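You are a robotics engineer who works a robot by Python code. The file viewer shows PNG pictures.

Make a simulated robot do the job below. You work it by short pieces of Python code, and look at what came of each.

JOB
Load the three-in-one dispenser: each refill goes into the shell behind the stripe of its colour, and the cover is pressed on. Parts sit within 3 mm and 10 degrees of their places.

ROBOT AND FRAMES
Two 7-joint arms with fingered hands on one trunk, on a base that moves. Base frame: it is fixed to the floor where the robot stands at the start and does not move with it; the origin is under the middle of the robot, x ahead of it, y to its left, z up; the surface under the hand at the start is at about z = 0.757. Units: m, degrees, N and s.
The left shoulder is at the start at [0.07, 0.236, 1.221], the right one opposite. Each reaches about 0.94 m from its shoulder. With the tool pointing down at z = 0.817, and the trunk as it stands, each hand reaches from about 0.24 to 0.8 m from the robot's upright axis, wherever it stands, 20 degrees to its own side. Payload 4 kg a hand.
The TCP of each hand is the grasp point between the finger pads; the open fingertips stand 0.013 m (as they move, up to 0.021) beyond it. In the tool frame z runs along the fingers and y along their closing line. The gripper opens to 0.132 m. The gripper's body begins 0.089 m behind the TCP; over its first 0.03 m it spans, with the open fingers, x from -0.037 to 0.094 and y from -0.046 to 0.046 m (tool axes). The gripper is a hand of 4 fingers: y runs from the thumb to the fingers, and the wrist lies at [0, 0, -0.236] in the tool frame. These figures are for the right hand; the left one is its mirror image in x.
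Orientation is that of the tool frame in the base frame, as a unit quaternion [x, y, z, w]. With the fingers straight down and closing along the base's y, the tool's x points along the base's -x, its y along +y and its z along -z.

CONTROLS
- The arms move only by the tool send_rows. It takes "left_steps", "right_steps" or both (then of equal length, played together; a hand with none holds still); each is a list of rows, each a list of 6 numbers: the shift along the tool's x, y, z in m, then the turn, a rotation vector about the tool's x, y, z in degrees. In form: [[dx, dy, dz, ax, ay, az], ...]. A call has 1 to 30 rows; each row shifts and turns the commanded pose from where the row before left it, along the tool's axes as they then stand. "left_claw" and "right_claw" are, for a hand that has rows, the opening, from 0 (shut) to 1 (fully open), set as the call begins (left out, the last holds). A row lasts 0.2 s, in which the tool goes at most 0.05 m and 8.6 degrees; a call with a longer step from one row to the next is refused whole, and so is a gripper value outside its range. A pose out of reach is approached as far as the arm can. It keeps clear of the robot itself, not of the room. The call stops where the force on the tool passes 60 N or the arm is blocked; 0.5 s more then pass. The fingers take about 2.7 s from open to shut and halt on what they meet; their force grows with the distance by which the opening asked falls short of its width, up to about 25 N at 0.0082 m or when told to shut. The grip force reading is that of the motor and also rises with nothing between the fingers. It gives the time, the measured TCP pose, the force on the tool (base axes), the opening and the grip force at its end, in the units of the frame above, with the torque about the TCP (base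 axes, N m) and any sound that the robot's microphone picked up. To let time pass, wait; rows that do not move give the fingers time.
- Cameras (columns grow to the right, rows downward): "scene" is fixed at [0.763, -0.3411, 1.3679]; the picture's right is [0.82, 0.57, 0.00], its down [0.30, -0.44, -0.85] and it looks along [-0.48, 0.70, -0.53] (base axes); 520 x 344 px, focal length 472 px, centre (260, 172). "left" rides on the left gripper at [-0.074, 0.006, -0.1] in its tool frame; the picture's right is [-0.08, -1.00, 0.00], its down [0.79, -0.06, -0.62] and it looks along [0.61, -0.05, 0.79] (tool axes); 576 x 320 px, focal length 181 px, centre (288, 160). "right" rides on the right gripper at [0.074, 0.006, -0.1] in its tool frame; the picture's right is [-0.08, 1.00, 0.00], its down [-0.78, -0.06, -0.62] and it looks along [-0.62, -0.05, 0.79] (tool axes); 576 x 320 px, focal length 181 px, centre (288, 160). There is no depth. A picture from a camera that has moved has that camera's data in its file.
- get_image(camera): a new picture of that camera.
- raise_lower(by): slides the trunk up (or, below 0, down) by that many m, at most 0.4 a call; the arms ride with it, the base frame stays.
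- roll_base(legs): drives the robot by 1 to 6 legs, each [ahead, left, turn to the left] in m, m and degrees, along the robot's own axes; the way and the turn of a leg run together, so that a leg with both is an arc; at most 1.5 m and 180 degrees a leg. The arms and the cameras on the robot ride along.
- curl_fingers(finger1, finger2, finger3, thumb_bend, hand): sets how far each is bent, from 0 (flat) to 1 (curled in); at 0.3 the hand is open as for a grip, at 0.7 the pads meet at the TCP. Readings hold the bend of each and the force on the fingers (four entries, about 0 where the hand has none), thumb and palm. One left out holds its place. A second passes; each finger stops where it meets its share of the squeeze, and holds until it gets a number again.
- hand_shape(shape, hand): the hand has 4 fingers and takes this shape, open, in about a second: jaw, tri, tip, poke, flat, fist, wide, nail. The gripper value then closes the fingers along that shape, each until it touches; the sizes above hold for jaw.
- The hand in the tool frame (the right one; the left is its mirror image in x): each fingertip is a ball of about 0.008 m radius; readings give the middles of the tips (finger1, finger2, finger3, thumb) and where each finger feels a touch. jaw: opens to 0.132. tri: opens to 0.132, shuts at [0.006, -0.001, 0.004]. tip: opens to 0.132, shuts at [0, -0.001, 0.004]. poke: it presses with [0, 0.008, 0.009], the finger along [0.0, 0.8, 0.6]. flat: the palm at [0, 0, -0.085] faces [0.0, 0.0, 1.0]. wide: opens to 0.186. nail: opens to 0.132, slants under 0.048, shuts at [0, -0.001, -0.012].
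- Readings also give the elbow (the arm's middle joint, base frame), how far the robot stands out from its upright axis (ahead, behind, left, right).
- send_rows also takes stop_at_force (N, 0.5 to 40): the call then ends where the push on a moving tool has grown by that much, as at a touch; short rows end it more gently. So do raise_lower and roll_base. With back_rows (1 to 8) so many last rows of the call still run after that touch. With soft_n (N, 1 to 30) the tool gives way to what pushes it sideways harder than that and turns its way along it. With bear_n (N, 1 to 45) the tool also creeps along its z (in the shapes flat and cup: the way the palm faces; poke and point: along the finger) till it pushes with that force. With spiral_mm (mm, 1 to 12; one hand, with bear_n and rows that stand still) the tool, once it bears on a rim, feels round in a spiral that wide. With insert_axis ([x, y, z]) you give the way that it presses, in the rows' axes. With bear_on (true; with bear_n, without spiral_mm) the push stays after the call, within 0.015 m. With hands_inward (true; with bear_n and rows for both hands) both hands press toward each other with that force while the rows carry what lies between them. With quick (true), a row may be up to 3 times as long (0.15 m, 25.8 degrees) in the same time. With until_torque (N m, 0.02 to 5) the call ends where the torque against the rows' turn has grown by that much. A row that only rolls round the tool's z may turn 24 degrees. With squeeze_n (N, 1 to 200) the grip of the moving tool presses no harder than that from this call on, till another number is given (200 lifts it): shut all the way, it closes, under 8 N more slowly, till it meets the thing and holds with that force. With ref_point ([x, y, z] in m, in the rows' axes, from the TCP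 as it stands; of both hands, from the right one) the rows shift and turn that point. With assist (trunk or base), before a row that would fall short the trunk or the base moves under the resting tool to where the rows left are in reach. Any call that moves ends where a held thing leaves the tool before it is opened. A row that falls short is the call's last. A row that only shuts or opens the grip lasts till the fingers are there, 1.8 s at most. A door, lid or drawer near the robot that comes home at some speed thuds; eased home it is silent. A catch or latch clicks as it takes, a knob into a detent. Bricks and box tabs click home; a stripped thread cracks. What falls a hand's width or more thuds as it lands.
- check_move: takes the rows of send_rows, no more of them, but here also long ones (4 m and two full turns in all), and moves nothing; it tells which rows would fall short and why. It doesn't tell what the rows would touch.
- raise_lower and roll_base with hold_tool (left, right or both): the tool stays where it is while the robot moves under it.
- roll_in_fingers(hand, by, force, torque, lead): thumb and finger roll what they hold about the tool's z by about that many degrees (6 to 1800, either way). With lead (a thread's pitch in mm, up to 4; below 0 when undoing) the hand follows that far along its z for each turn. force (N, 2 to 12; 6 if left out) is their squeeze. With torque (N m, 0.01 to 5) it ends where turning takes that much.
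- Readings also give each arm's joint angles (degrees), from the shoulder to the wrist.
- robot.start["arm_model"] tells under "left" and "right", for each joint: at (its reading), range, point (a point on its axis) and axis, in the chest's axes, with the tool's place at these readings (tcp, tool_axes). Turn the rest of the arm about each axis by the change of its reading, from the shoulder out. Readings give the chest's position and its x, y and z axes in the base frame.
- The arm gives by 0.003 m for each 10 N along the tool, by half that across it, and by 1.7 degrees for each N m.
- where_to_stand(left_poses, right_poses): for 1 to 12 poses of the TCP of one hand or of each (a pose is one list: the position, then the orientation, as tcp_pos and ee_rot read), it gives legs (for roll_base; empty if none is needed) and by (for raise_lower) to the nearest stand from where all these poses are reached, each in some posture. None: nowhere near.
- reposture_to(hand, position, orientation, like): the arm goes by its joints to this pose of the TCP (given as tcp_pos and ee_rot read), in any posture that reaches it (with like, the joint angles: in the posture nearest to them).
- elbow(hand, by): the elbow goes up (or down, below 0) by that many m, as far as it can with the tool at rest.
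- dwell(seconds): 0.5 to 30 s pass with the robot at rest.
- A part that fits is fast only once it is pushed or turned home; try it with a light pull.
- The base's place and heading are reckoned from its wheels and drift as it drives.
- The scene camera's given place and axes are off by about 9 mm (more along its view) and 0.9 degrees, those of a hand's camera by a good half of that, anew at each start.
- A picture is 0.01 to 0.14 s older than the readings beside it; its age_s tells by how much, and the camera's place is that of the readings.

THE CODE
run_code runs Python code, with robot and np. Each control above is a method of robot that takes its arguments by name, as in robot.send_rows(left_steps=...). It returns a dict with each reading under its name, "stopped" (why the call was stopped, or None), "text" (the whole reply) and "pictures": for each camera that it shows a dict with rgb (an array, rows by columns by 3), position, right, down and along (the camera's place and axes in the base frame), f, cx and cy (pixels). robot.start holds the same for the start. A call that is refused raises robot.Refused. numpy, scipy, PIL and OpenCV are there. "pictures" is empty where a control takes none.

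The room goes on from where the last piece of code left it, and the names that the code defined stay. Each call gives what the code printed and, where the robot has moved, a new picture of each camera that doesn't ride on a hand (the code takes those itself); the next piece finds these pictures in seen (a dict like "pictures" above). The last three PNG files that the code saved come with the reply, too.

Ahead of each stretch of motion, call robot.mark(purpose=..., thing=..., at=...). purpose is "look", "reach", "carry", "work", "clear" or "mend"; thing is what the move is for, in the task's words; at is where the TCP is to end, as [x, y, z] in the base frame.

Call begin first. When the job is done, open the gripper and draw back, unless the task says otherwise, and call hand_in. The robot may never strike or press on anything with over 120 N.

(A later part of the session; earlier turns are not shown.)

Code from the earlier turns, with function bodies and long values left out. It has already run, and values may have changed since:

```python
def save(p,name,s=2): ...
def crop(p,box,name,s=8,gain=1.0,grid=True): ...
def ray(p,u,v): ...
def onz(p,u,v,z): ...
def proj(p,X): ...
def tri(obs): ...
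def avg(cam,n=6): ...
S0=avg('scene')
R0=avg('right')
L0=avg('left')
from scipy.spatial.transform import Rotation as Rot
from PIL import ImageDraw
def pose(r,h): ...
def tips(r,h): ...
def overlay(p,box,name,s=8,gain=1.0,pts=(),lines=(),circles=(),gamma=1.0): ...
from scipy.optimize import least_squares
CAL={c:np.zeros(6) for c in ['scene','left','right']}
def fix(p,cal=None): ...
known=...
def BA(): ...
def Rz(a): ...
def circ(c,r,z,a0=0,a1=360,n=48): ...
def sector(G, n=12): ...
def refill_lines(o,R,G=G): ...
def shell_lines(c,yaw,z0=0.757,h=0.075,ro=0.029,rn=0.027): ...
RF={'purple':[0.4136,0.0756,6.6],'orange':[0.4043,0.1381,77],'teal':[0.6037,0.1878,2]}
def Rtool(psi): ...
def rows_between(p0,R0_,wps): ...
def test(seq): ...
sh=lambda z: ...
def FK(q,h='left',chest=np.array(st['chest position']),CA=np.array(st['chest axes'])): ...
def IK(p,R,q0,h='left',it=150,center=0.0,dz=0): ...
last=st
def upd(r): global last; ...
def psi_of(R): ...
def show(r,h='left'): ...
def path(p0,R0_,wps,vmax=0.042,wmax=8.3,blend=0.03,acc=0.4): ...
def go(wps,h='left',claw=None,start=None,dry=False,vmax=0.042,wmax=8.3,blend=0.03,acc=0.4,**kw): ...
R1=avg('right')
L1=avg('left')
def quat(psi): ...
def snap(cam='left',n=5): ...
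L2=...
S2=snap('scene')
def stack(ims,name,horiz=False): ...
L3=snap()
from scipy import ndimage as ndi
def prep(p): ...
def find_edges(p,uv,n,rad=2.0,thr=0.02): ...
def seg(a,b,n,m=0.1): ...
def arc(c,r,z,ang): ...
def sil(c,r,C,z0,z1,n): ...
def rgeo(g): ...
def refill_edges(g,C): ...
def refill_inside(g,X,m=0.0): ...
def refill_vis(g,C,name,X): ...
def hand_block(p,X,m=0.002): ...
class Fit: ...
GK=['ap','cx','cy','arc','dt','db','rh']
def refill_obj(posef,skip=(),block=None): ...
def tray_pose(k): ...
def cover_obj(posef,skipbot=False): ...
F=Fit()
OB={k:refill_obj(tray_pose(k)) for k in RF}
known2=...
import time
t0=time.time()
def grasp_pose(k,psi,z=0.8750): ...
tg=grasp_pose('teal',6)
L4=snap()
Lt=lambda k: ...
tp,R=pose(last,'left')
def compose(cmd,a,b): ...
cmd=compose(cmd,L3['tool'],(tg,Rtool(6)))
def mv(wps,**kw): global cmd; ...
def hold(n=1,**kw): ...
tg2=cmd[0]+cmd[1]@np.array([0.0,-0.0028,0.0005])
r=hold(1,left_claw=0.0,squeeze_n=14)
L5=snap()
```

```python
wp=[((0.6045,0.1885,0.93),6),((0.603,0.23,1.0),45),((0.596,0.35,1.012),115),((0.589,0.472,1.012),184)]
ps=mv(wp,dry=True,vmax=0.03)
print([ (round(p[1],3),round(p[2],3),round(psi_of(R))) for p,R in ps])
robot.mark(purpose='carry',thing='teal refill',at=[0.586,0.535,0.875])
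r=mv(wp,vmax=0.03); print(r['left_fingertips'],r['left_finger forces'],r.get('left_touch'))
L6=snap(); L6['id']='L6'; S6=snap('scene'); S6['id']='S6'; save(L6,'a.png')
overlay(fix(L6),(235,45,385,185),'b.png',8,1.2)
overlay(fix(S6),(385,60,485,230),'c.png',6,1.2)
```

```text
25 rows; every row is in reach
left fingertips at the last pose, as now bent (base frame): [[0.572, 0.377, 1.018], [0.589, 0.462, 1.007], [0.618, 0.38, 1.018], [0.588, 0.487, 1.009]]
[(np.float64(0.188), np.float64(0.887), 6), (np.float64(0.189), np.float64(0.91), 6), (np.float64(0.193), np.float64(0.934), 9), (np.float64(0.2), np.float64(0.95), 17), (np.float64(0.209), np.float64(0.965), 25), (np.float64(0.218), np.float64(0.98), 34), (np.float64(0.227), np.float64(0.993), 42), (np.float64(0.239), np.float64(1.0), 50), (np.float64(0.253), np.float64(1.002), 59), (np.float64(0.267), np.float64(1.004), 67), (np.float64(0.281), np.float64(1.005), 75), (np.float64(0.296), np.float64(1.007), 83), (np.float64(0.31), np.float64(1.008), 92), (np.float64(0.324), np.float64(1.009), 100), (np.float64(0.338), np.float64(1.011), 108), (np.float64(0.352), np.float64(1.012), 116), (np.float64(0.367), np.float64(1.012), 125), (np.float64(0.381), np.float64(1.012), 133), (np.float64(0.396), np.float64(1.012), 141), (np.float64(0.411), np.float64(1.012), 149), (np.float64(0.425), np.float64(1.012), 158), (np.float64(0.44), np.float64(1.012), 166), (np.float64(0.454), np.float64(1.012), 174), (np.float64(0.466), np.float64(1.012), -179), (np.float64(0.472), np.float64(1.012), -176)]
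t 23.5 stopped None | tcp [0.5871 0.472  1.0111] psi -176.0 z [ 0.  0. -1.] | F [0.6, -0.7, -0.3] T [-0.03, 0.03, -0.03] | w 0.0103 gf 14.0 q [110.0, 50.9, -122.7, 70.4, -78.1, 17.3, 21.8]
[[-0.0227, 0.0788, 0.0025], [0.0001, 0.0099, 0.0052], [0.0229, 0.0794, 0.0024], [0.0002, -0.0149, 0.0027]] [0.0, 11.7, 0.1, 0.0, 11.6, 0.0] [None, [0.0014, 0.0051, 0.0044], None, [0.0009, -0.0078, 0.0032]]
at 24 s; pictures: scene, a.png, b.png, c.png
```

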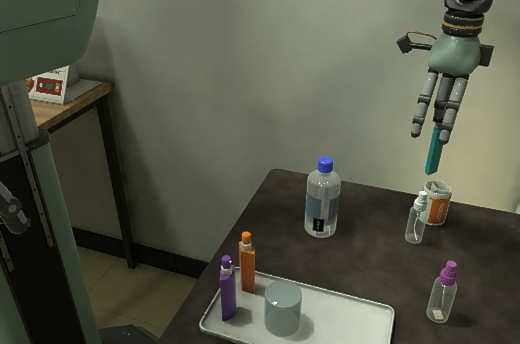

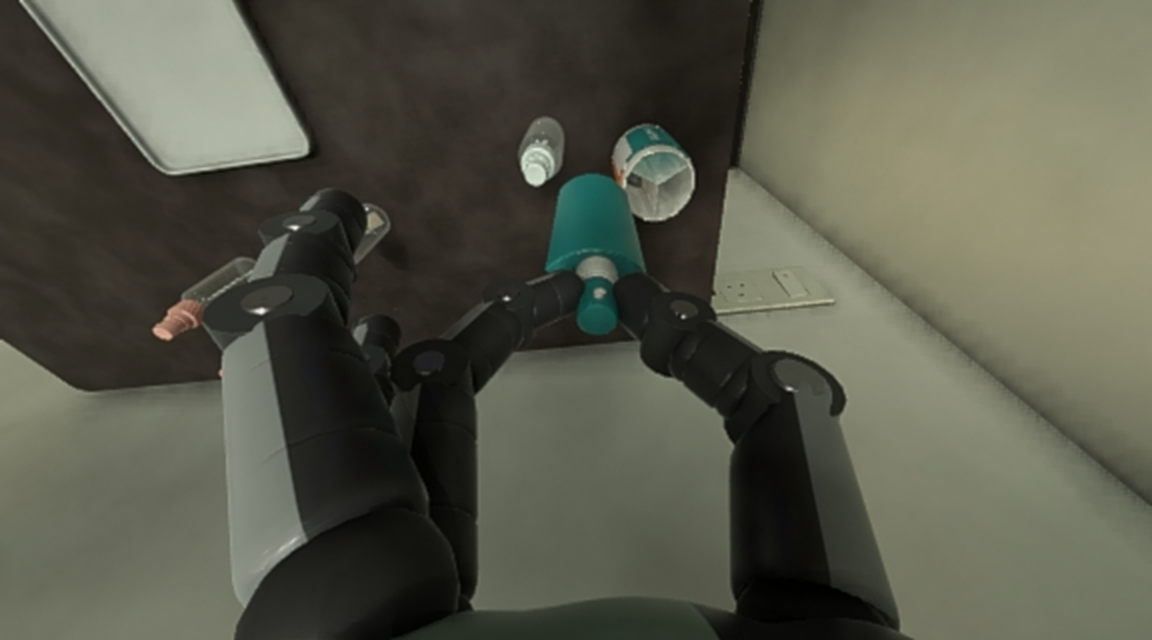

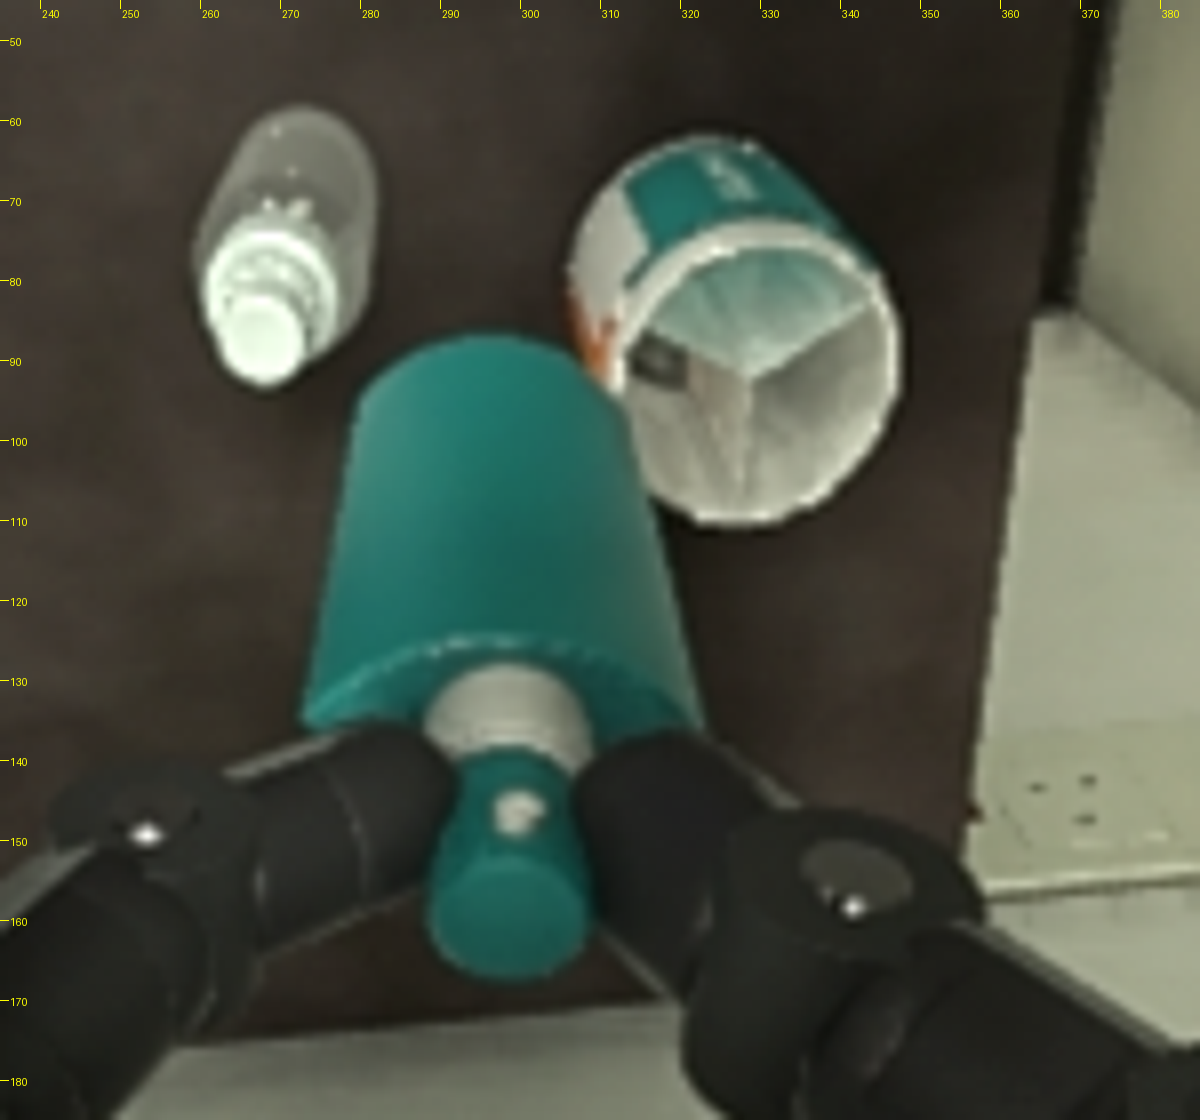

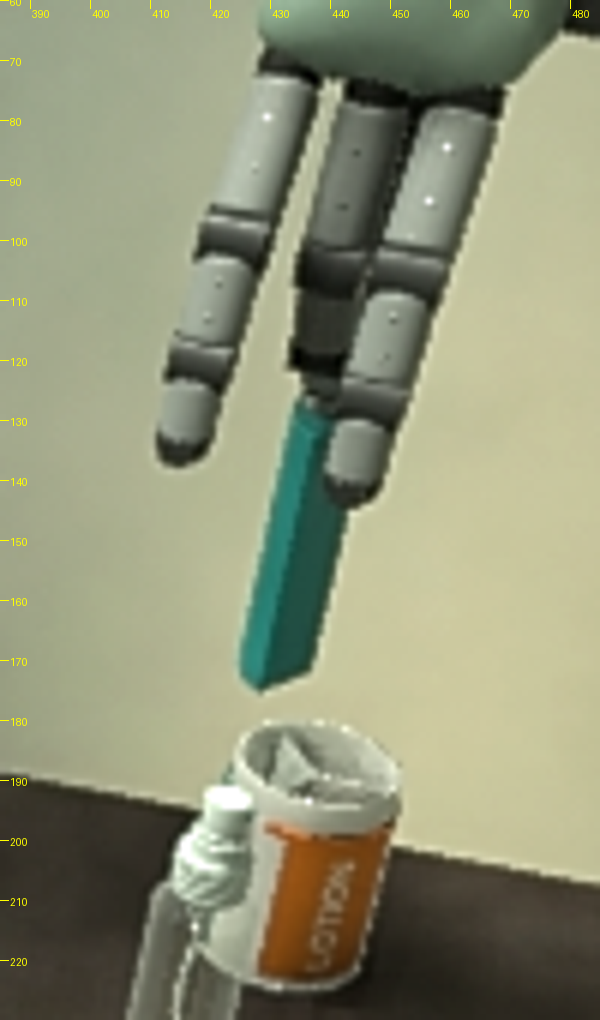

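```python
SK=['ro','rn','ri','z0','zs','zt','zd','sw']
def shell_obj(key,occ=None,skip=()):
    def obj(v,q,full):
        g=dict(zip(SK,v['GS'])); c=v[key][:2]; yaw=v[key][2]; C=q['position']; an=np.linspace(0,2*np.pi,60,endpoint=False); E=[]
        E.append(('rimout',*arc(c,g['rn'],g['zt'],an))); E.append(('rimin',*arc(c,g['ri'],g['zt'],an))); E.append(('bottom',*arc(c,g['ro'],g['z0'],an)))
        E.append(('neck',*arc(c,g['rn'],g['zs'],an)))
        for e in sil(c,g['ro'],C,g['z0'],g['zs'],10): E.append(('sil',*e))
        for k in range(3):
            a=np.radians(yaw+60+120*k); E.append(('div',*seg([*c,g['zd']],[c[0]+g['ri']*np.cos(a),c[1]+g['ri']*np.sin(a),g['zd']],8,0.18)))
            for d in (-1,1):
                a=np.radians(yaw+120*k+d*g['sw']*1000); P=[c[0]+g['ro']*np.cos(a),c[1]+g['ro']*np.sin(a)]; E.append(('stripe',*seg([*P,g['z0']+.006],[*P,g['zs']-.008],8)))
        X=np.vstack([e[1] for e in E])
        if not full: return X
        V=[];SG=[]
        for nm,Y,_ in E:
            nrm=Y[:,:2]-c; nrm=nrm/(np.linalg.norm(nrm,axis=1)[:,None]+1e-9); w=C[:2]-Y[:,:2]; fac=(nrm*w).sum(1)/np.linalg.norm(w,axis=1)
            if nm=='rimout': vv=fac<-0.05
            elif nm=='rimin': vv=fac>0.3
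            elif nm in('bottom','neck'): vv=fac>0.15
            elif nm=='stripe': vv=fac>0.4
            elif nm=='div':
                Z=Y+(C-Y)*((g['zt']-Y[:,2])/(C[2]-Y[:,2]))[:,None]; vv=np.linalg.norm(Z[:,:2]-c,axis=1)<g['ri']-0.003
            else: vv=np.ones(len(Y),bool)
            V.append(vv&(nm not in skip)); SG.append(np.full(len(Y),{'div':.6,'rimin':.5,'neck':.5}.get(nm,.3)))
        vis=np.concatenate(V)&~pump_block(q,X)
        if occ: vis&=~occ(v,q,X)
        return X,np.vstack([e[2] for e in E]),vis,np.concatenate(SG)
    return obj
def pump_block(q,X):
    C=q['position']; Q=X[:,None]+(C-X)[:,None]*np.linspace(0,0.6,120)[None,:,None]; rr=np.hypot(Q[...,0]-0.5935,Q[...,1]-0.4425)
    return (((rr<0.019)&(Q[...,2]<0.853))|((rr<0.011)&(Q[...,2]<0.872))).any(1)
def refill_occ(posefs,m=0.0018):
    def occ(v,q,X):
        g=dict(zip(GK,v['G'])); out=np.zeros(len(X),bool); d=q['position']-X; d/=np.linalg.norm(d,axis=1)[:,None]
        Q=X[:,None]+d[:,None]*np.arange(0.0,0.3,0.002)[None,:,None]
        for f in posefs:
            o,R=f(v); b,h=refill_inside(g,(Q-o)@R,m); out|=(b|h).any(1)
        return out
    return occ
def held_pose(key,p,flip=False):
    # v[key]: pinch point offset in a hand frame (x = camera side, z up), rotation vector in degrees
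    tp,Rt=p['tool']; Rh=Rt@np.diag([-1.,1,-1])
    def f(v):
        h=v[key]; R=Rh@Rot.from_rotvec(np.radians(h[3:6])).as_matrix()@(Rz(180) if flip else np.eye(3))
        return tp+Rh@h[:3]+R@np.array([0,0,0.0105]),R
    return f
F.par('GS',[.0287,.0268,.0252,.757,.8235,.8317,.8225,.034],[.002,.002,.002,.003,.003,.003,.004,.006]); F.par('shell',[.5997,.5358,-55],[.004,.004,6])
F.par('h_teal',[-.002,-.0015,-.0038,-1,0,0],[.002,.002,.0006,3,3,5])
for p in (L4,L6): F.par('img_'+p['id'],np.zeros(6),[.0004]*3+[np.radians(.1)]*3)
F.items.append((L4,OB['teal']))
hp6=held_pose('h_teal',L6); O6=refill_obj(hp6); SH0=shell_obj('shell'); SH6=shell_obj('shell',refill_occ([hp6]))
def below(zmax): return lambda q,X: X[:,2]>zmax
O6s=refill_obj(hp6,block=below(0.965))
F.items+=[(S0,SH0),(R0,SH0),(L2,SH0),(L6,SH6),(L6,O6),(S6,O6s)]
t0=time.time(); F.solve(); print(time.time()-t0)
F.draw(L6,sc=11).save('a.png'); stack([F.draw(L2,objs=[SH0],sc=9),F.draw(S0,objs=[SH0],sc=11),F.draw(S6,sc=11)],'b.png',True); print({k:np.round(F.v[k]*1000,1) for k in F.v if k.startswith('img')})
```

```text
G [0.0119 0.     0.0199 0.0104 0.0294 0.1209 0.0064] +- [0.0001 0.0001 0.     0.0001 0.0001 0.0003 0.    ]
ztop [0.8809] +- [0.0004]
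GC [0.0287 0.0654] +- [0.0001 0.0003]
cover [0.4944 0.1111 0.8252] +- [0.0004 0.0004 0.0005]
purple [0.4125 0.0756 5.8461] +- [0.0004 0.0004 0.3554]
orange [ 0.4033  0.1388 75.2068] +- [0.0004 0.0004 0.2901]
teal [0.6032 0.1883 6.1619] +- [0.0003 0.0003 0.2272]
cal_scene [ 0.0057 -0.0033  0.002   0.0036 -0.0087 -0.0052] +- [0.0009 0.0008 0.0009 0.001  0.0011 0.0008]
cal_left [-0.0048  0.0006  0.0009 -0.0098 -0.0034  0.0048] +- [0.0004 0.0003 0.0004 0.0009 0.0011 0.001 ]
cal_right [-0.0029  0.0025  0.0056  0.0008  0.0006  0.0024] +- [0.0004 0.0006 0.0005 0.0017 0.0011 0.0013]
GS [0.0291 0.0269 0.025  0.7555 0.8213 0.833  0.8284 0.0391] +- [0.0001 0.0001 0.0002 0.0007 0.0006 0.0006 0.0006 0.0003]
shell [  0.5988   0.5335 -47.914 ] +- [0.0004 0.0005 0.254 ]
h_teal [-0.0032 -0.0025 -0.0044 -2.5174 -0.7225  0.5399] +- [0.0004 0.0004 0.0004 0.1705 0.1739 0.614 ]
49.7625572681427
{'img_L0': array([ 0.1,  0.1, -0. , -1. , -0.1, -0.3]), 'img_L1': array([ 0. , -0.1, -0.1,  0.8,  0.5, -1.1]), 'img_L2': array([ 0.2,  0.1,  0.1, -0.1,  0.6,  0.3]), 'img_L3': array([-0.2, -0.3, -0. ,  2. , -0.2,  0.8]), 'img_L4': array([-0.1,  0.1,  0.2, -2.7, -0.3,  0.5]), 'img_L6': array([-0.1,  0.2, -0.1, -0.4, -1. , -0.2])}
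at 24 s; pictures: a.png, b.png
```

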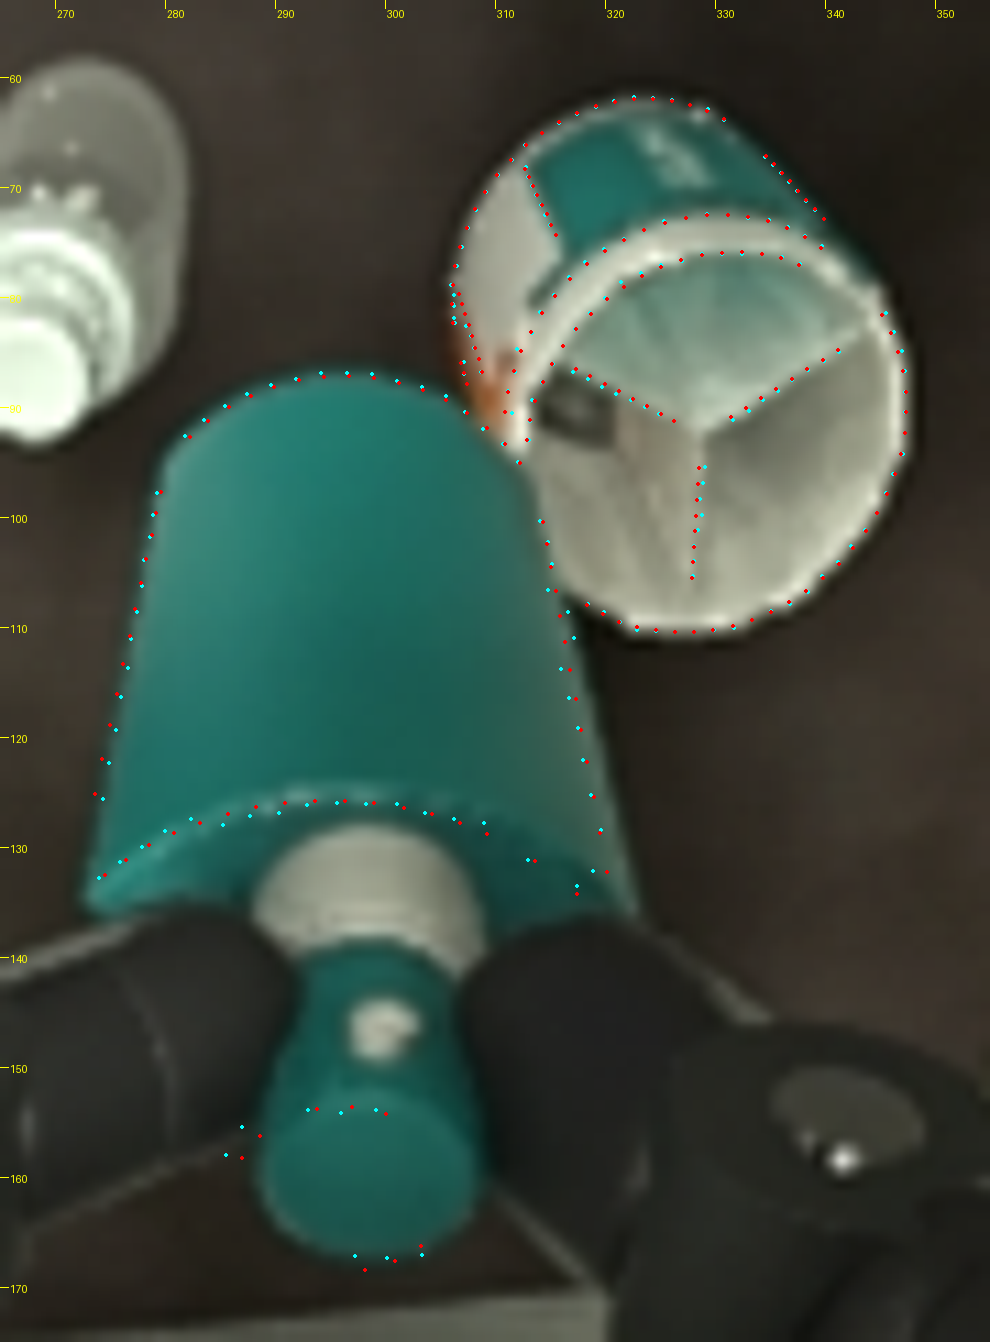

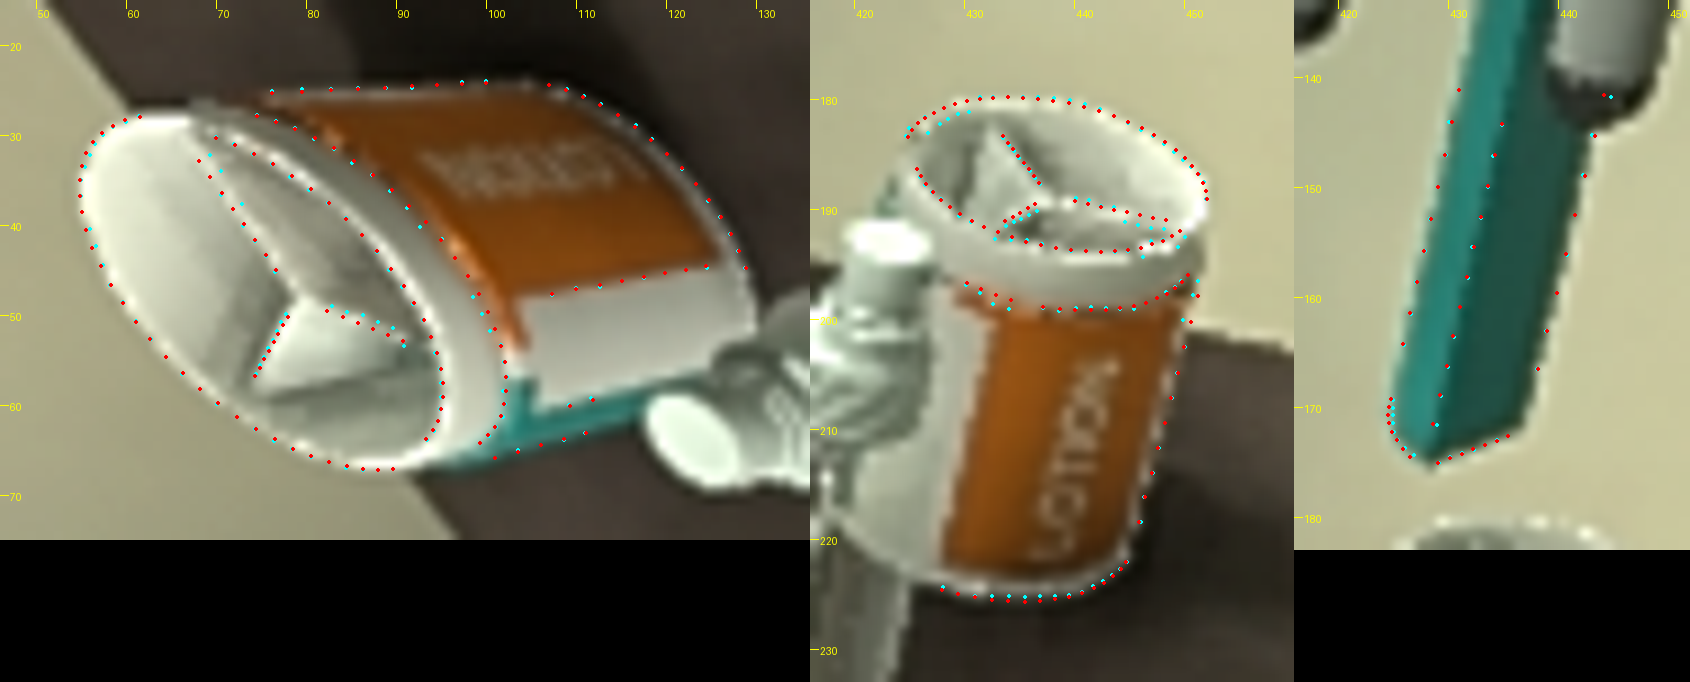

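```python
for c in CAL: CAL[c]=F.v['cal_'+c].copy()
_hb=hand_block
def hand_block(p,X,m=0.0003):
    if p['cam']!='left' or 'tips' not in p: return np.zeros(len(X),bool)
    tp,R=p['tool']; C=(fix(p)['position']-tp)@R; Xl=(X-tp)@R; out=np.zeros(len(X),bool)
    d=Xl-C; Ld=np.linalg.norm(d,axis=1); d=d/Ld[:,None]
    for i,t in enumerate(p['tips']):
        sg=-1 if i==3 else 1; k=np.array([t[0],sg*max(0.055,abs(t[1])*0.8),-0.028 if abs(t[1])<.06 else -0.05])
        for s_ in np.linspace(0,1,8):
            B=t+(k-t)*s_; rad=(0.0098 if i==3 else 0.0085)+0.003*s_+m
            u=np.clip((B-C)@d.T,0,Ld+0.002); out|=np.linalg.norm(C+d*u[:,None]-B,axis=1)<rad
    return out
def sub(items,free,rads=(3,2,1.2),**init):
    f=Fit(); f.v={k:x.copy() for k,x in F.v.items()}; f.prior=dict(F.prior); f.items=items
    for k,x in init.items(): f.v[k]=np.array(x,float)
    f.solve(free=free,rads=rads); return f
for ini in ([-.002,-.0025,-.004,-1,0,0],[-.003,-.003,-.0044,-2.5,-.7,4]):
    f=sub([(L6,O6)],['h_teal'],h_teal=ini); f2=sub([(L6,O6),(S6,O6s)],['h_teal'],h_teal=ini)
stack([f.draw(L6,sc=12,gain=1.6),f2.draw(L6,sc=12,gain=1.6)],'a.png',True)
np.set_printoptions(linewidth=200)
for v in (100,115,128): print(v,[tuple(int(x) for x in L6['rgb'][v,u]) for u in range(311,325)])
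```

```text
h_teal [-0.0011 -0.0037 -0.0031 -1.78   -0.004   0.805 ] +- [0.0002 0.0001 0.0003 0.0774 0.1446 0.582 ]
h_teal [-0.0017 -0.0038 -0.004  -1.6807  0.0703  2.0415] +- [0.0002 0.0001 0.0003 0.0811 0.1331 0.428 ]
h_teal [-0.0011 -0.0037 -0.0031 -1.766   0.0095  0.7299] +- [0.0002 0.0001 0.0003 0.0788 0.1454 0.5887]
h_teal [-0.0017 -0.0038 -0.004  -1.6804  0.0702  2.0428] +- [0.0002 0.0001 0.0003 0.0811 0.1331 0.4278]
100 [(44, 83, 73), (47, 78, 68), (59, 80, 69), (97, 108, 94), (114, 119, 105), (113, 115, 100), (112, 113, 97), (114, 115, 99), (118, 119, 102), (121, 122, 105), (119, 120, 104), (113, 114, 98), (112, 112, 95), (115, 115, 98)]
115 [(35, 75, 67), (38, 76, 67), (42, 77, 67), (46, 79, 69), (51, 81, 71), (59, 85, 74), (67, 88, 78), (33, 45, 36), (17, 21, 14), (23, 22, 16), (26, 23, 18), (27, 24, 18), (28, 25, 19), (29, 26, 19)]
128 [(21, 65, 58), (22, 65, 58), (28, 71, 62), (33, 74, 65), (37, 74, 65), (39, 72, 63), (43, 73, 63), (49, 77, 65), (56, 80, 69), (63, 82, 71), (40, 50, 41), (27, 29, 22), (31, 28, 23), (34, 29, 24)]
at 24 s; pictures: a.png
```

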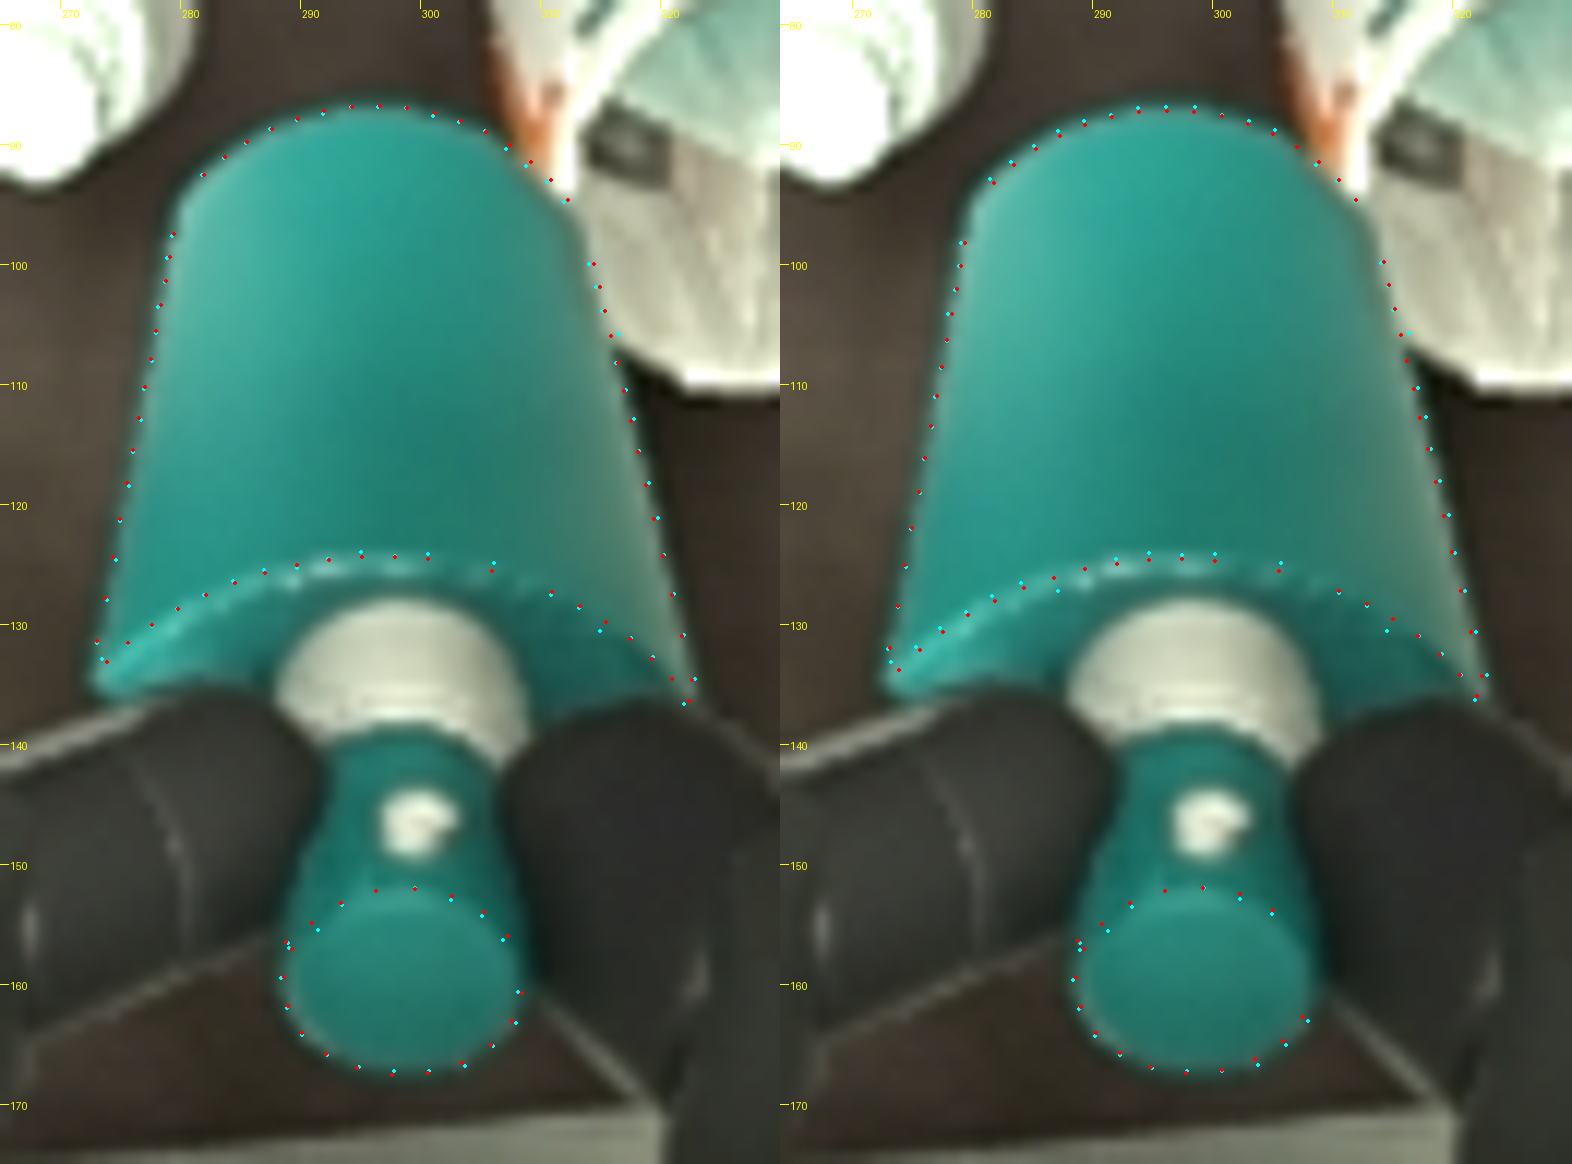

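```python
F.v['h_teal']=f2.v['h_teal'].copy(); F.solve(rads=(1.8,1.2))
for c in CAL: CAL[c]=F.v['cal_'+c].copy()
OFF={'orange':0,'purple':120,'teal':240}
def seat(v,k,shell='shell',rad=0.0138):
    c=v[shell]; a=c[2]+OFF[k]; return c[:2]+rad*np.array([np.cos(np.radians(a)),np.sin(np.radians(a))]),a
def tcp_for(v,hk,xy,yaw,zbot,flip=False):
    # TCP pose that holds the refill upright with head axis at xy, foot at zbot
    h=v[hk]; Rrel=Rot.from_rotvec(np.radians(h[3:6])).as_matrix()@(Rz(180) if flip else np.eye(3))
    Rh=Rz(yaw)@Rrel.T; pinch=np.array([*xy,zbot+v['G'][5]-0.0105])
    return pinch-Rh@h[:3],Rh@np.diag([-1.,1,-1])
xy,a=seat(F.v,'teal'); zt=F.v['GS'][5]
tp,Rt=tcp_for(F.v,'h_teal',xy,a,zt+0.005); print(xy,a,tp,Rt[:,2])
r=mv([(tp+[0.001,-0.012,0.03],Rt),(tp,Rt)],vmax=0.018,blend=0.015); print(r['left_fingertips'],r.get('left_touch'))
L7=snap(); L7['id']='L7'; S7=snap('scene'); S7['id']='S7'
overlay(fix(L7),(250,55,345,175),'a.png',9,1.3); overlay(fix(S7),(400,110,470,230),'b.png',8,1.2)
```

```text
G [0.0119 0.0001 0.0199 0.0104 0.0295 0.1208 0.0065] +- [0.0001 0.0001 0.     0.0001 0.0001 0.0003 0.    ]
ztop [0.8807] +- [0.0004]
GC [0.0287 0.0654] +- [0.0001 0.0003]
cover [0.4942 0.1114 0.8251] +- [0.0004 0.0004 0.0005]
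purple [0.4122 0.0758 5.8461] +- [0.0004 0.0004 0.3548]
orange [ 0.4031  0.139  75.2442] +- [0.0004 0.0004 0.2908]
teal [0.6028 0.1885 6.1382] +- [0.0003 0.0003 0.2267]
cal_scene [ 0.0056 -0.003   0.0026  0.0039 -0.0088 -0.0059] +- [0.0009 0.0008 0.0009 0.001  0.0011 0.0008]
cal_left [-0.0051  0.0008  0.0014 -0.0091 -0.0032  0.0046] +- [0.0004 0.0003 0.0004 0.0009 0.0011 0.001 ]
cal_right [-0.0029  0.0023  0.0058  0.0013  0.0008  0.0032] +- [0.0004 0.0006 0.0005 0.0017 0.0011 0.0013]
GS [0.029  0.0268 0.025  0.756  0.8217 0.8335 0.829  0.0391] +- [0.0001 0.0001 0.0002 0.0007 0.0006 0.0006 0.0006 0.0003]
shell [  0.5986   0.533  -47.8729] +- [0.0004 0.0005 0.253 ]
h_teal [-0.0017 -0.0036 -0.004  -1.7102  0.0109  1.0284] +- [0.0003 0.0004 0.0004 0.1146 0.156  0.4528]
[0.5851 0.5301] 192.1270978729445 [0.5841 0.5263 0.9529] [ 0.0058 -0.0293 -0.9996]
t 25.4 stopped None | tcp [0.5844 0.5262 0.9517] psi -169.0 z [ 0.0031 -0.0319 -0.9995] | F [-0.5, 0.7, -0.6] T [-0.01, 0.01, -0.01] | w 0.0103 gf 14.1 q [102.0, 52.4, -123.1, 60.4, -72.0, 19.5, 19.9]
[[-0.0227, 0.0788, 0.0025], [0.0001, 0.0099, 0.0052], [0.0229, 0.0794, 0.0024], [0.0002, -0.0149, 0.0027]] [None, [0.0005, 0.0048, 0.0036], None, [0.0011, -0.0087, 0.0034]]
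at 25 s; pictures: scene, a.png, b.png
```

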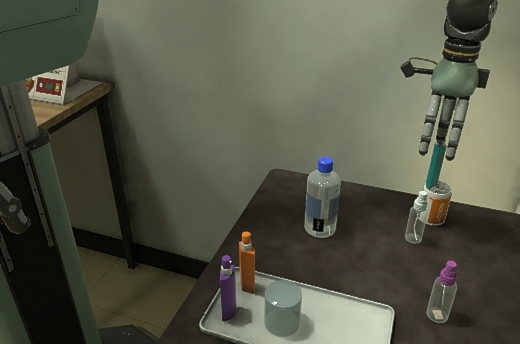

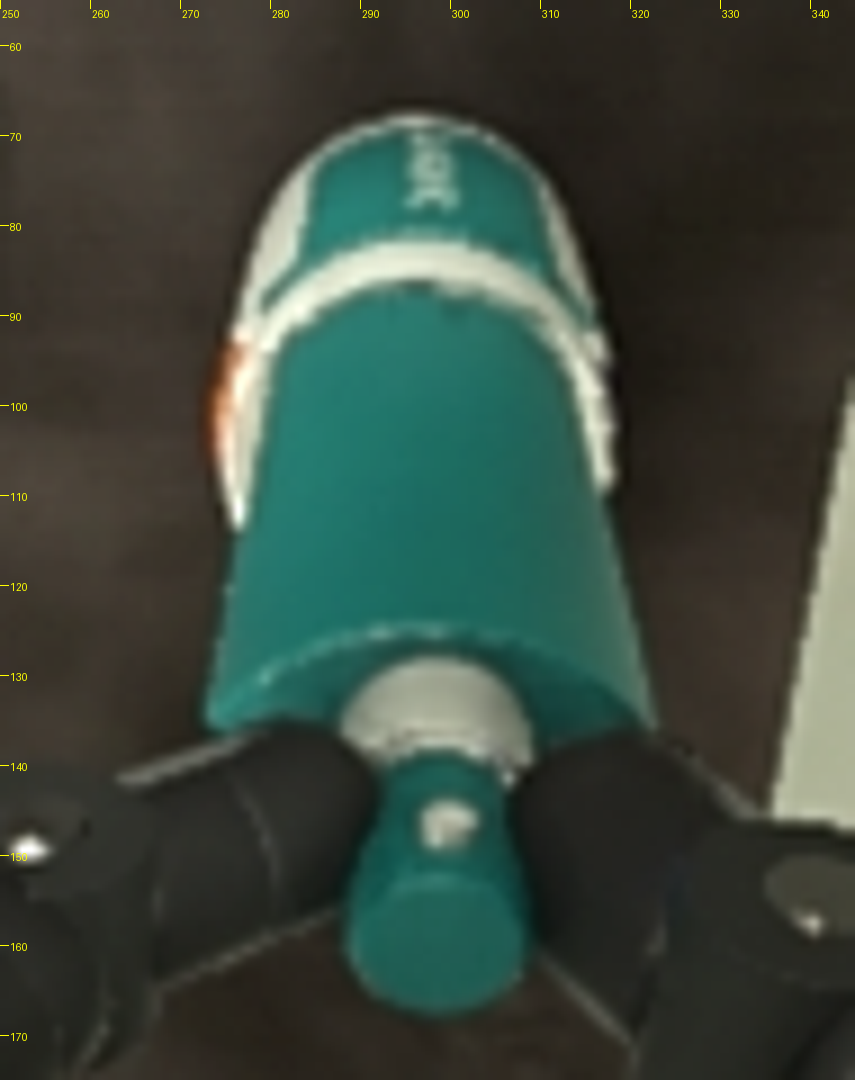

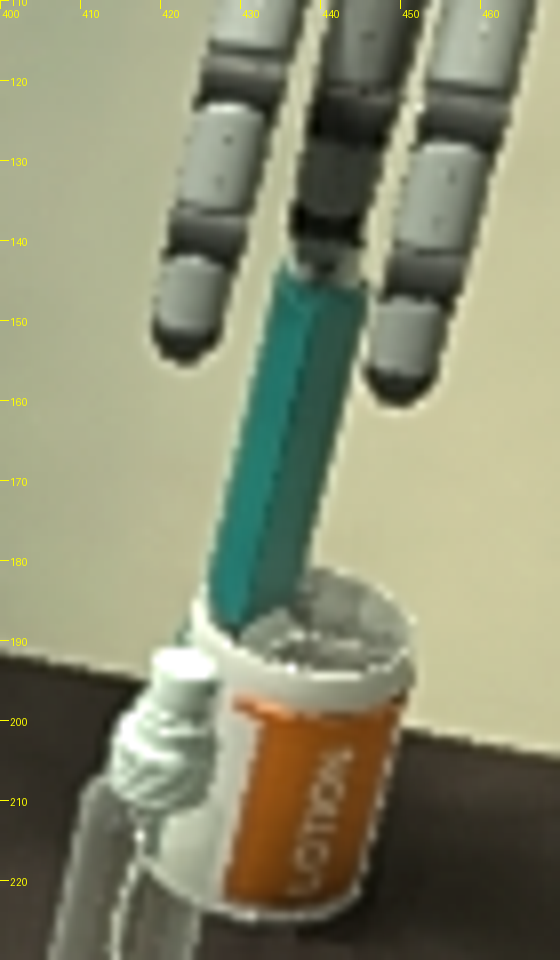

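```python
def align(Lp,Sp,hk,k,flip=False,others=(),shell0=None,sblock=None,h0=None,name='a.png'):
    f=Fit(); f.v={a:x.copy() for a,x in F.v.items()}; f.prior=dict(F.prior)
    f.par('sh',F.v['shell'] if shell0 is None else shell0,[.0015,.0015,1.0]); h0=F.v[hk] if h0 is None else h0
    f.par(hk,h0,[.0005,.0005,.0003,.6,.6,1.2]); f.par('img_'+Sp['id'],np.zeros(6),[.0008,.0008,.0003,1e-5,1e-5,1e-5])
    hp=held_pose(hk,Lp,flip); occ=refill_occ([hp]+list(others),0.0012); blk=refill_occ(list(others),0.001) if others else None
    SHo=shell_obj('sh',occ); Ro=refill_obj(hp,block=(lambda q,X:blk(f.v,q,X)) if blk else None)
    zt=F.v['GS'][5]
    Rs=refill_obj(hp,block=lambda q,X:(X[:,2]>Lp['tool'][0][2]-0.035)|(X[:,2]<zt+0.002)|(blk(f.v,q,X) if blk else False))
    f.items=[(Lp,SHo),(Lp,Ro),(Sp,SHo),(Sp,Rs)]
    f.solve(free=['sh',hk,'img_'+Sp['id']],rads=(2.2,1.5,1.2))
    o,R=hp(f.v); foot=o+R@np.array([0,0,-f.v['G'][5]]); xy,a=seat(f.v,k,'sh'); e=Rz(-a)[:2,:2]@(foot[:2]-xy)
    print('foot z over rim %.1f mm; radial err %.2f, tangential err %.2f mm; yaw err %.2f; tilt'%((foot[2]-zt)*1e3,e[0]*1e3,e[1]*1e3,(np.degrees(np.arctan2(R[1,0],R[0,0]))-a+180)%360-180),np.degrees(Rz(-a)@R[:,2])[:2],'scene slack',f.v['img_'+Sp['id']][:3])
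    stack([f.draw(Lp,sc=9,gain=1.4),f.draw(Sp,sc=10)],name,True); return f
f7=align(L7,S7,'h_teal','teal')
```

```text
sh [  0.5996   0.532  -48.1539] +- [0.0001 0.0001 0.3475]
h_teal [-0.0016 -0.0025 -0.004  -1.8458 -0.1736  0.5629] +- [0.0001 0.0001 0.0002 0.0773 0.1276 0.4078]
foot z over rim 3.8 mm; radial err 1.30, tangential err 0.19 mm; yaw err -0.27; tilt [-0.3585  0.0246] scene slack [ 0.0008  0.0004 -0.0002]
at 25 s; pictures: a.png
```

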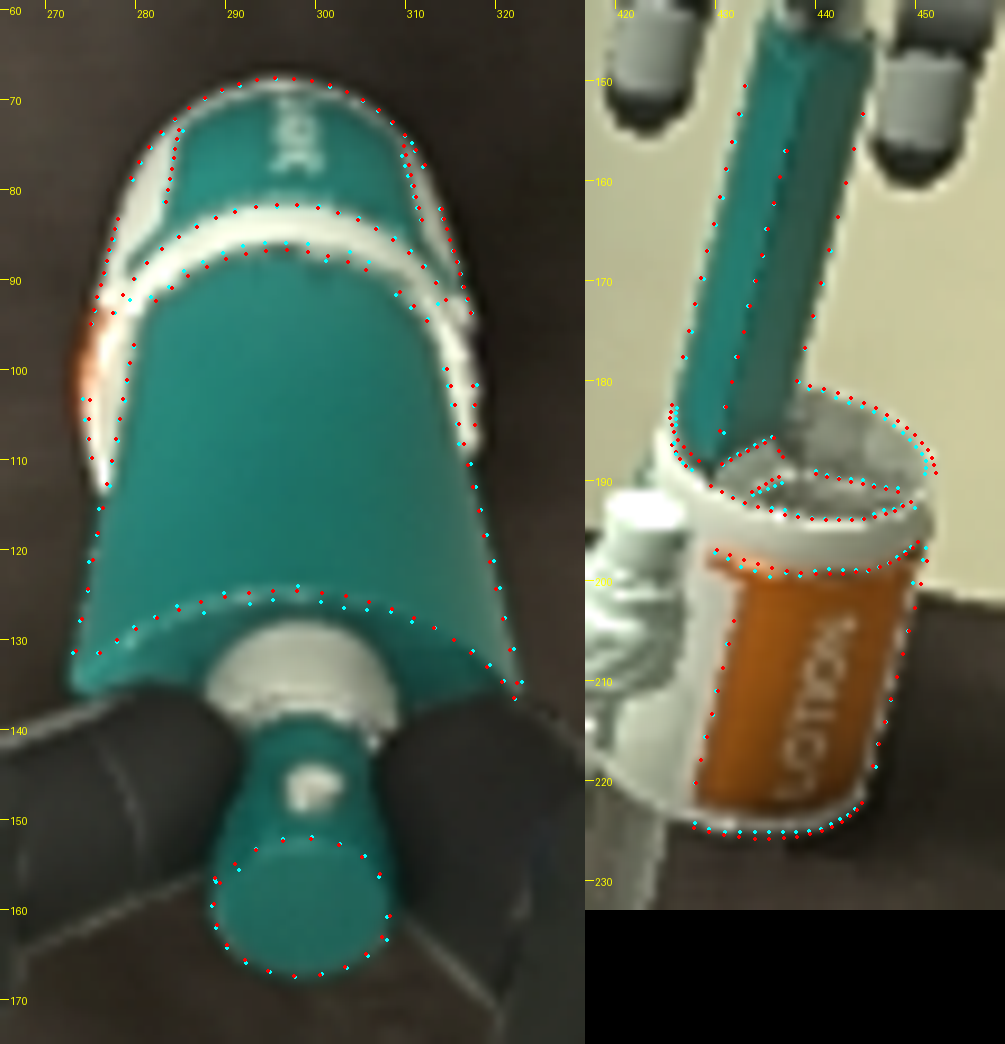

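```python
rr=robot.get_image(camera='left'); print([k for k in rr.keys()][:8], rr.get('left_tcp_pos'), last['left_tcp_pos'], L7['position'], L7['tool'][0]+L7['tool'][1]@np.array([-.074,.006,-.1]))
def steps(ds,**kw):
    # ds: list of base-frame shifts, orientation kept
    global cmd
    rows=[[float(x) for x in (*(cmd[1].T@np.array(d,float)),0,0,0)] for d in ds]
    r=upd(robot.send_rows(left_steps=rows,**kw)); show(r)
    cmd=pose(r,'left') if (r['stopped'] or 'bear_n' in kw) else (cmd[0]+np.sum(ds,0),cmd[1]); return r
xy,a=seat(f7.v,'teal','sh'); corr=Rz(a)@np.array([-0.0014,-0.0002,0])
r=steps([corr*0.7+[0,0,-.0005],corr*0.3+[0,0,-.001]]+[[0,0,-.0015]]*9,stop_at_force=3.0)
print(r['text'][:200]); print(r.get('left_touch'))
L8=snap(); L8['id']='L8'; S8=snap('scene'); S8['id']='S8'
stack([overlay(fix(L8),(250,55,345,175),None,8,1.3),overlay(fix(S8),(400,110,470,230),None,8,1.2)],'a.png',True)
```

```text
['stopped', 'text', 'taken', 'pictures'] None [0.5844, 0.5262, 0.9517] [0.5122 0.51   1.052 ] [0.5126 0.5094 1.0521]
t 27.9 stopped None | tcp [0.5849 0.5274 0.9379] psi -169.0 z [ 0.0031 -0.0319 -0.9995] | F [0.1, -0.3, -0.1] T [0.03, 0.02, 0.01] | w 0.0103 gf 14.1 q [100.0, 51.9, -123.0, 59.3, -70.4, 19.5, 19.8]
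time_s: 27.9
left_tcp_pos: [0.5849, 0.5274, 0.9379]
left_ee_rot: [0.995, 0.096, 0.0, 0.016]
left_force: [0.1, -0.3, -0.1]
left_wrist_torque: [0.03, 0.02, 0.01]
left_gripper_width: 0.0103
left_finger_f
[None, [0.0011, 0.0052, 0.0036], None, [0.0015, -0.0086, 0.0029]]
at 28 s; pictures: scene, a.png
```

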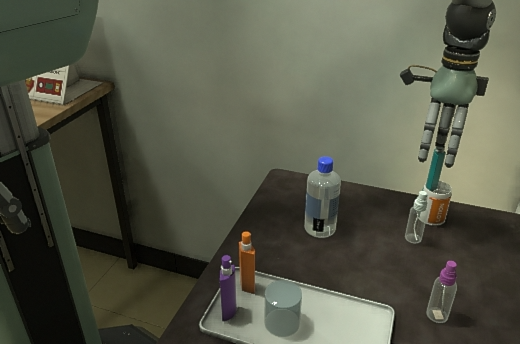

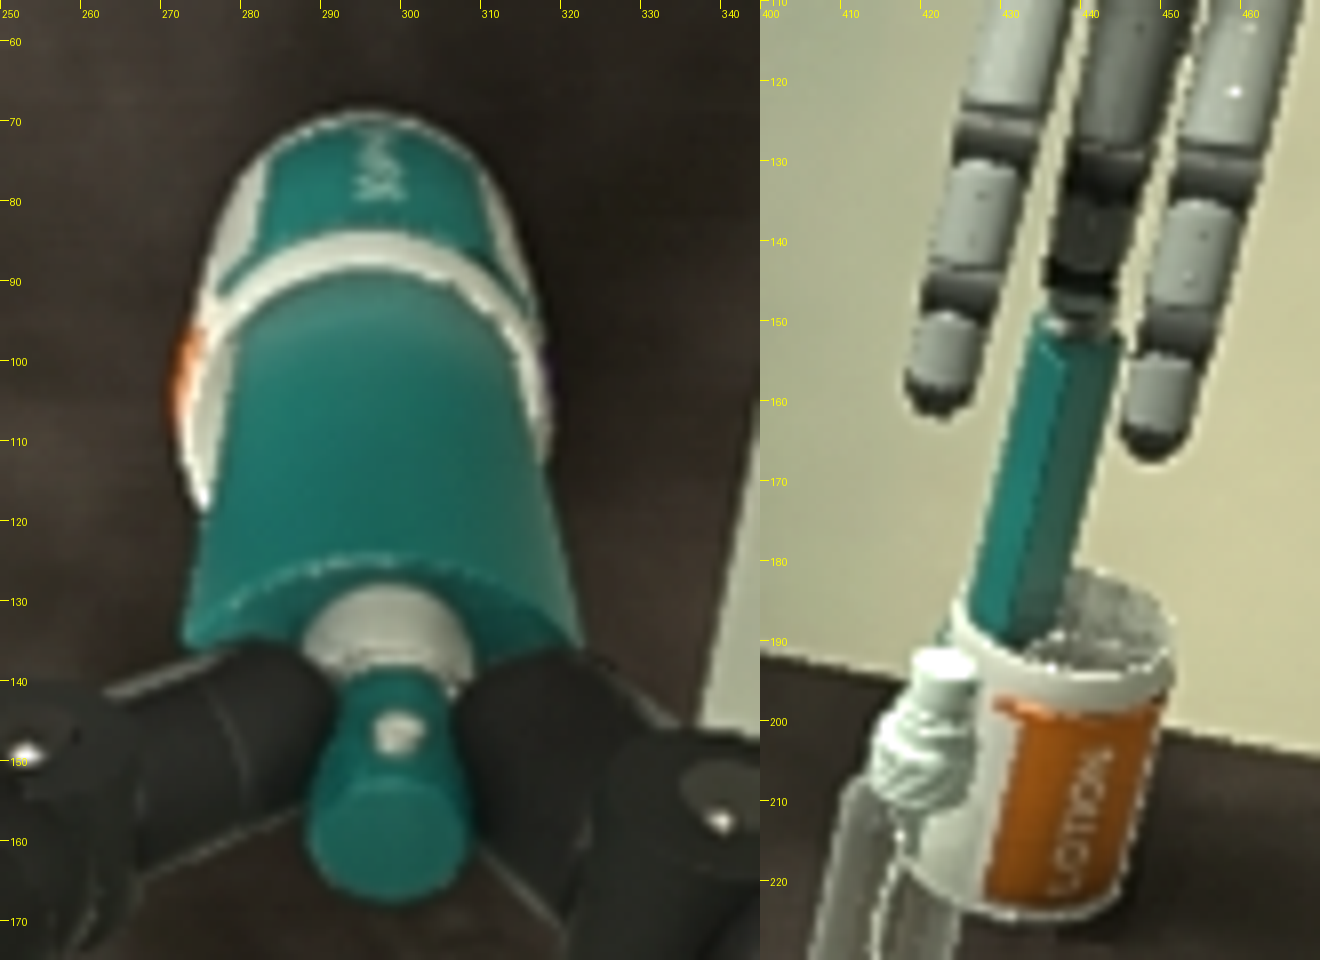

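```python
def cyl_obj(key):
    def obj(v,q,full):
        x,y,z,r_=v[key]; an=np.linspace(0,2*np.pi,24,endpoint=False); X,Tn=arc((x,y),r_,z,an)
        if not full: return X
        return X,Tn,np.ones(len(X),bool),np.full(len(X),.4)
    return obj
X,e=tri([(fix(L6),267.8,87.5),(fix(L2),123,64),(fix(S0),423,193)]); print(X,e)
F.par('pump',[*X,.0075],[.002]*4); PO=cyl_obj('pump'); f=sub([(L6,PO),(L2,PO),(S0,PO)],['pump'],rads=(1.5,1.2))
pump=f.v['pump']
print(tips(last,'left'), [np.linalg.norm(t[:2]-pump[:2]) for t in tips(last,'left')])
Lp=[circ(pump,pump[3],pump[2]),circ(pump,pump[3],pump[2]-.014),circ(pump,.009,pump[2]-.016),circ(pump,.0125,pump[2]-.022),circ(pump,.0125,pump[2]-.035)]
stack([overlay(fix(L2),(110,35,180,80),None,12,1.0,lines=Lp),overlay(fix(S0),(400,185,440,245),None,12,1.0,lines=Lp)],'a.png',True)
```

```text
[0.5922 0.4429 0.8665] [array([ 0.1, -0.2]), array([0.4, 0.2]), array([ 0.3, -0.1])]
pump [0.5924 0.4422 0.867  0.0069] +- [0.0001 0.0002 0.0002 0.0001]
[[0.5777 0.4457 0.938 ]
 [0.5869 0.5175 0.933 ]
 [0.6226 0.4538 0.938 ]
 [0.5823 0.542  0.9347]] [np.float64(0.01512816353593468), np.float64(0.07551070921806803), np.float64(0.032287908805075295), np.float64(0.10025430567682239)]
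at 28 s; pictures: a.png
```

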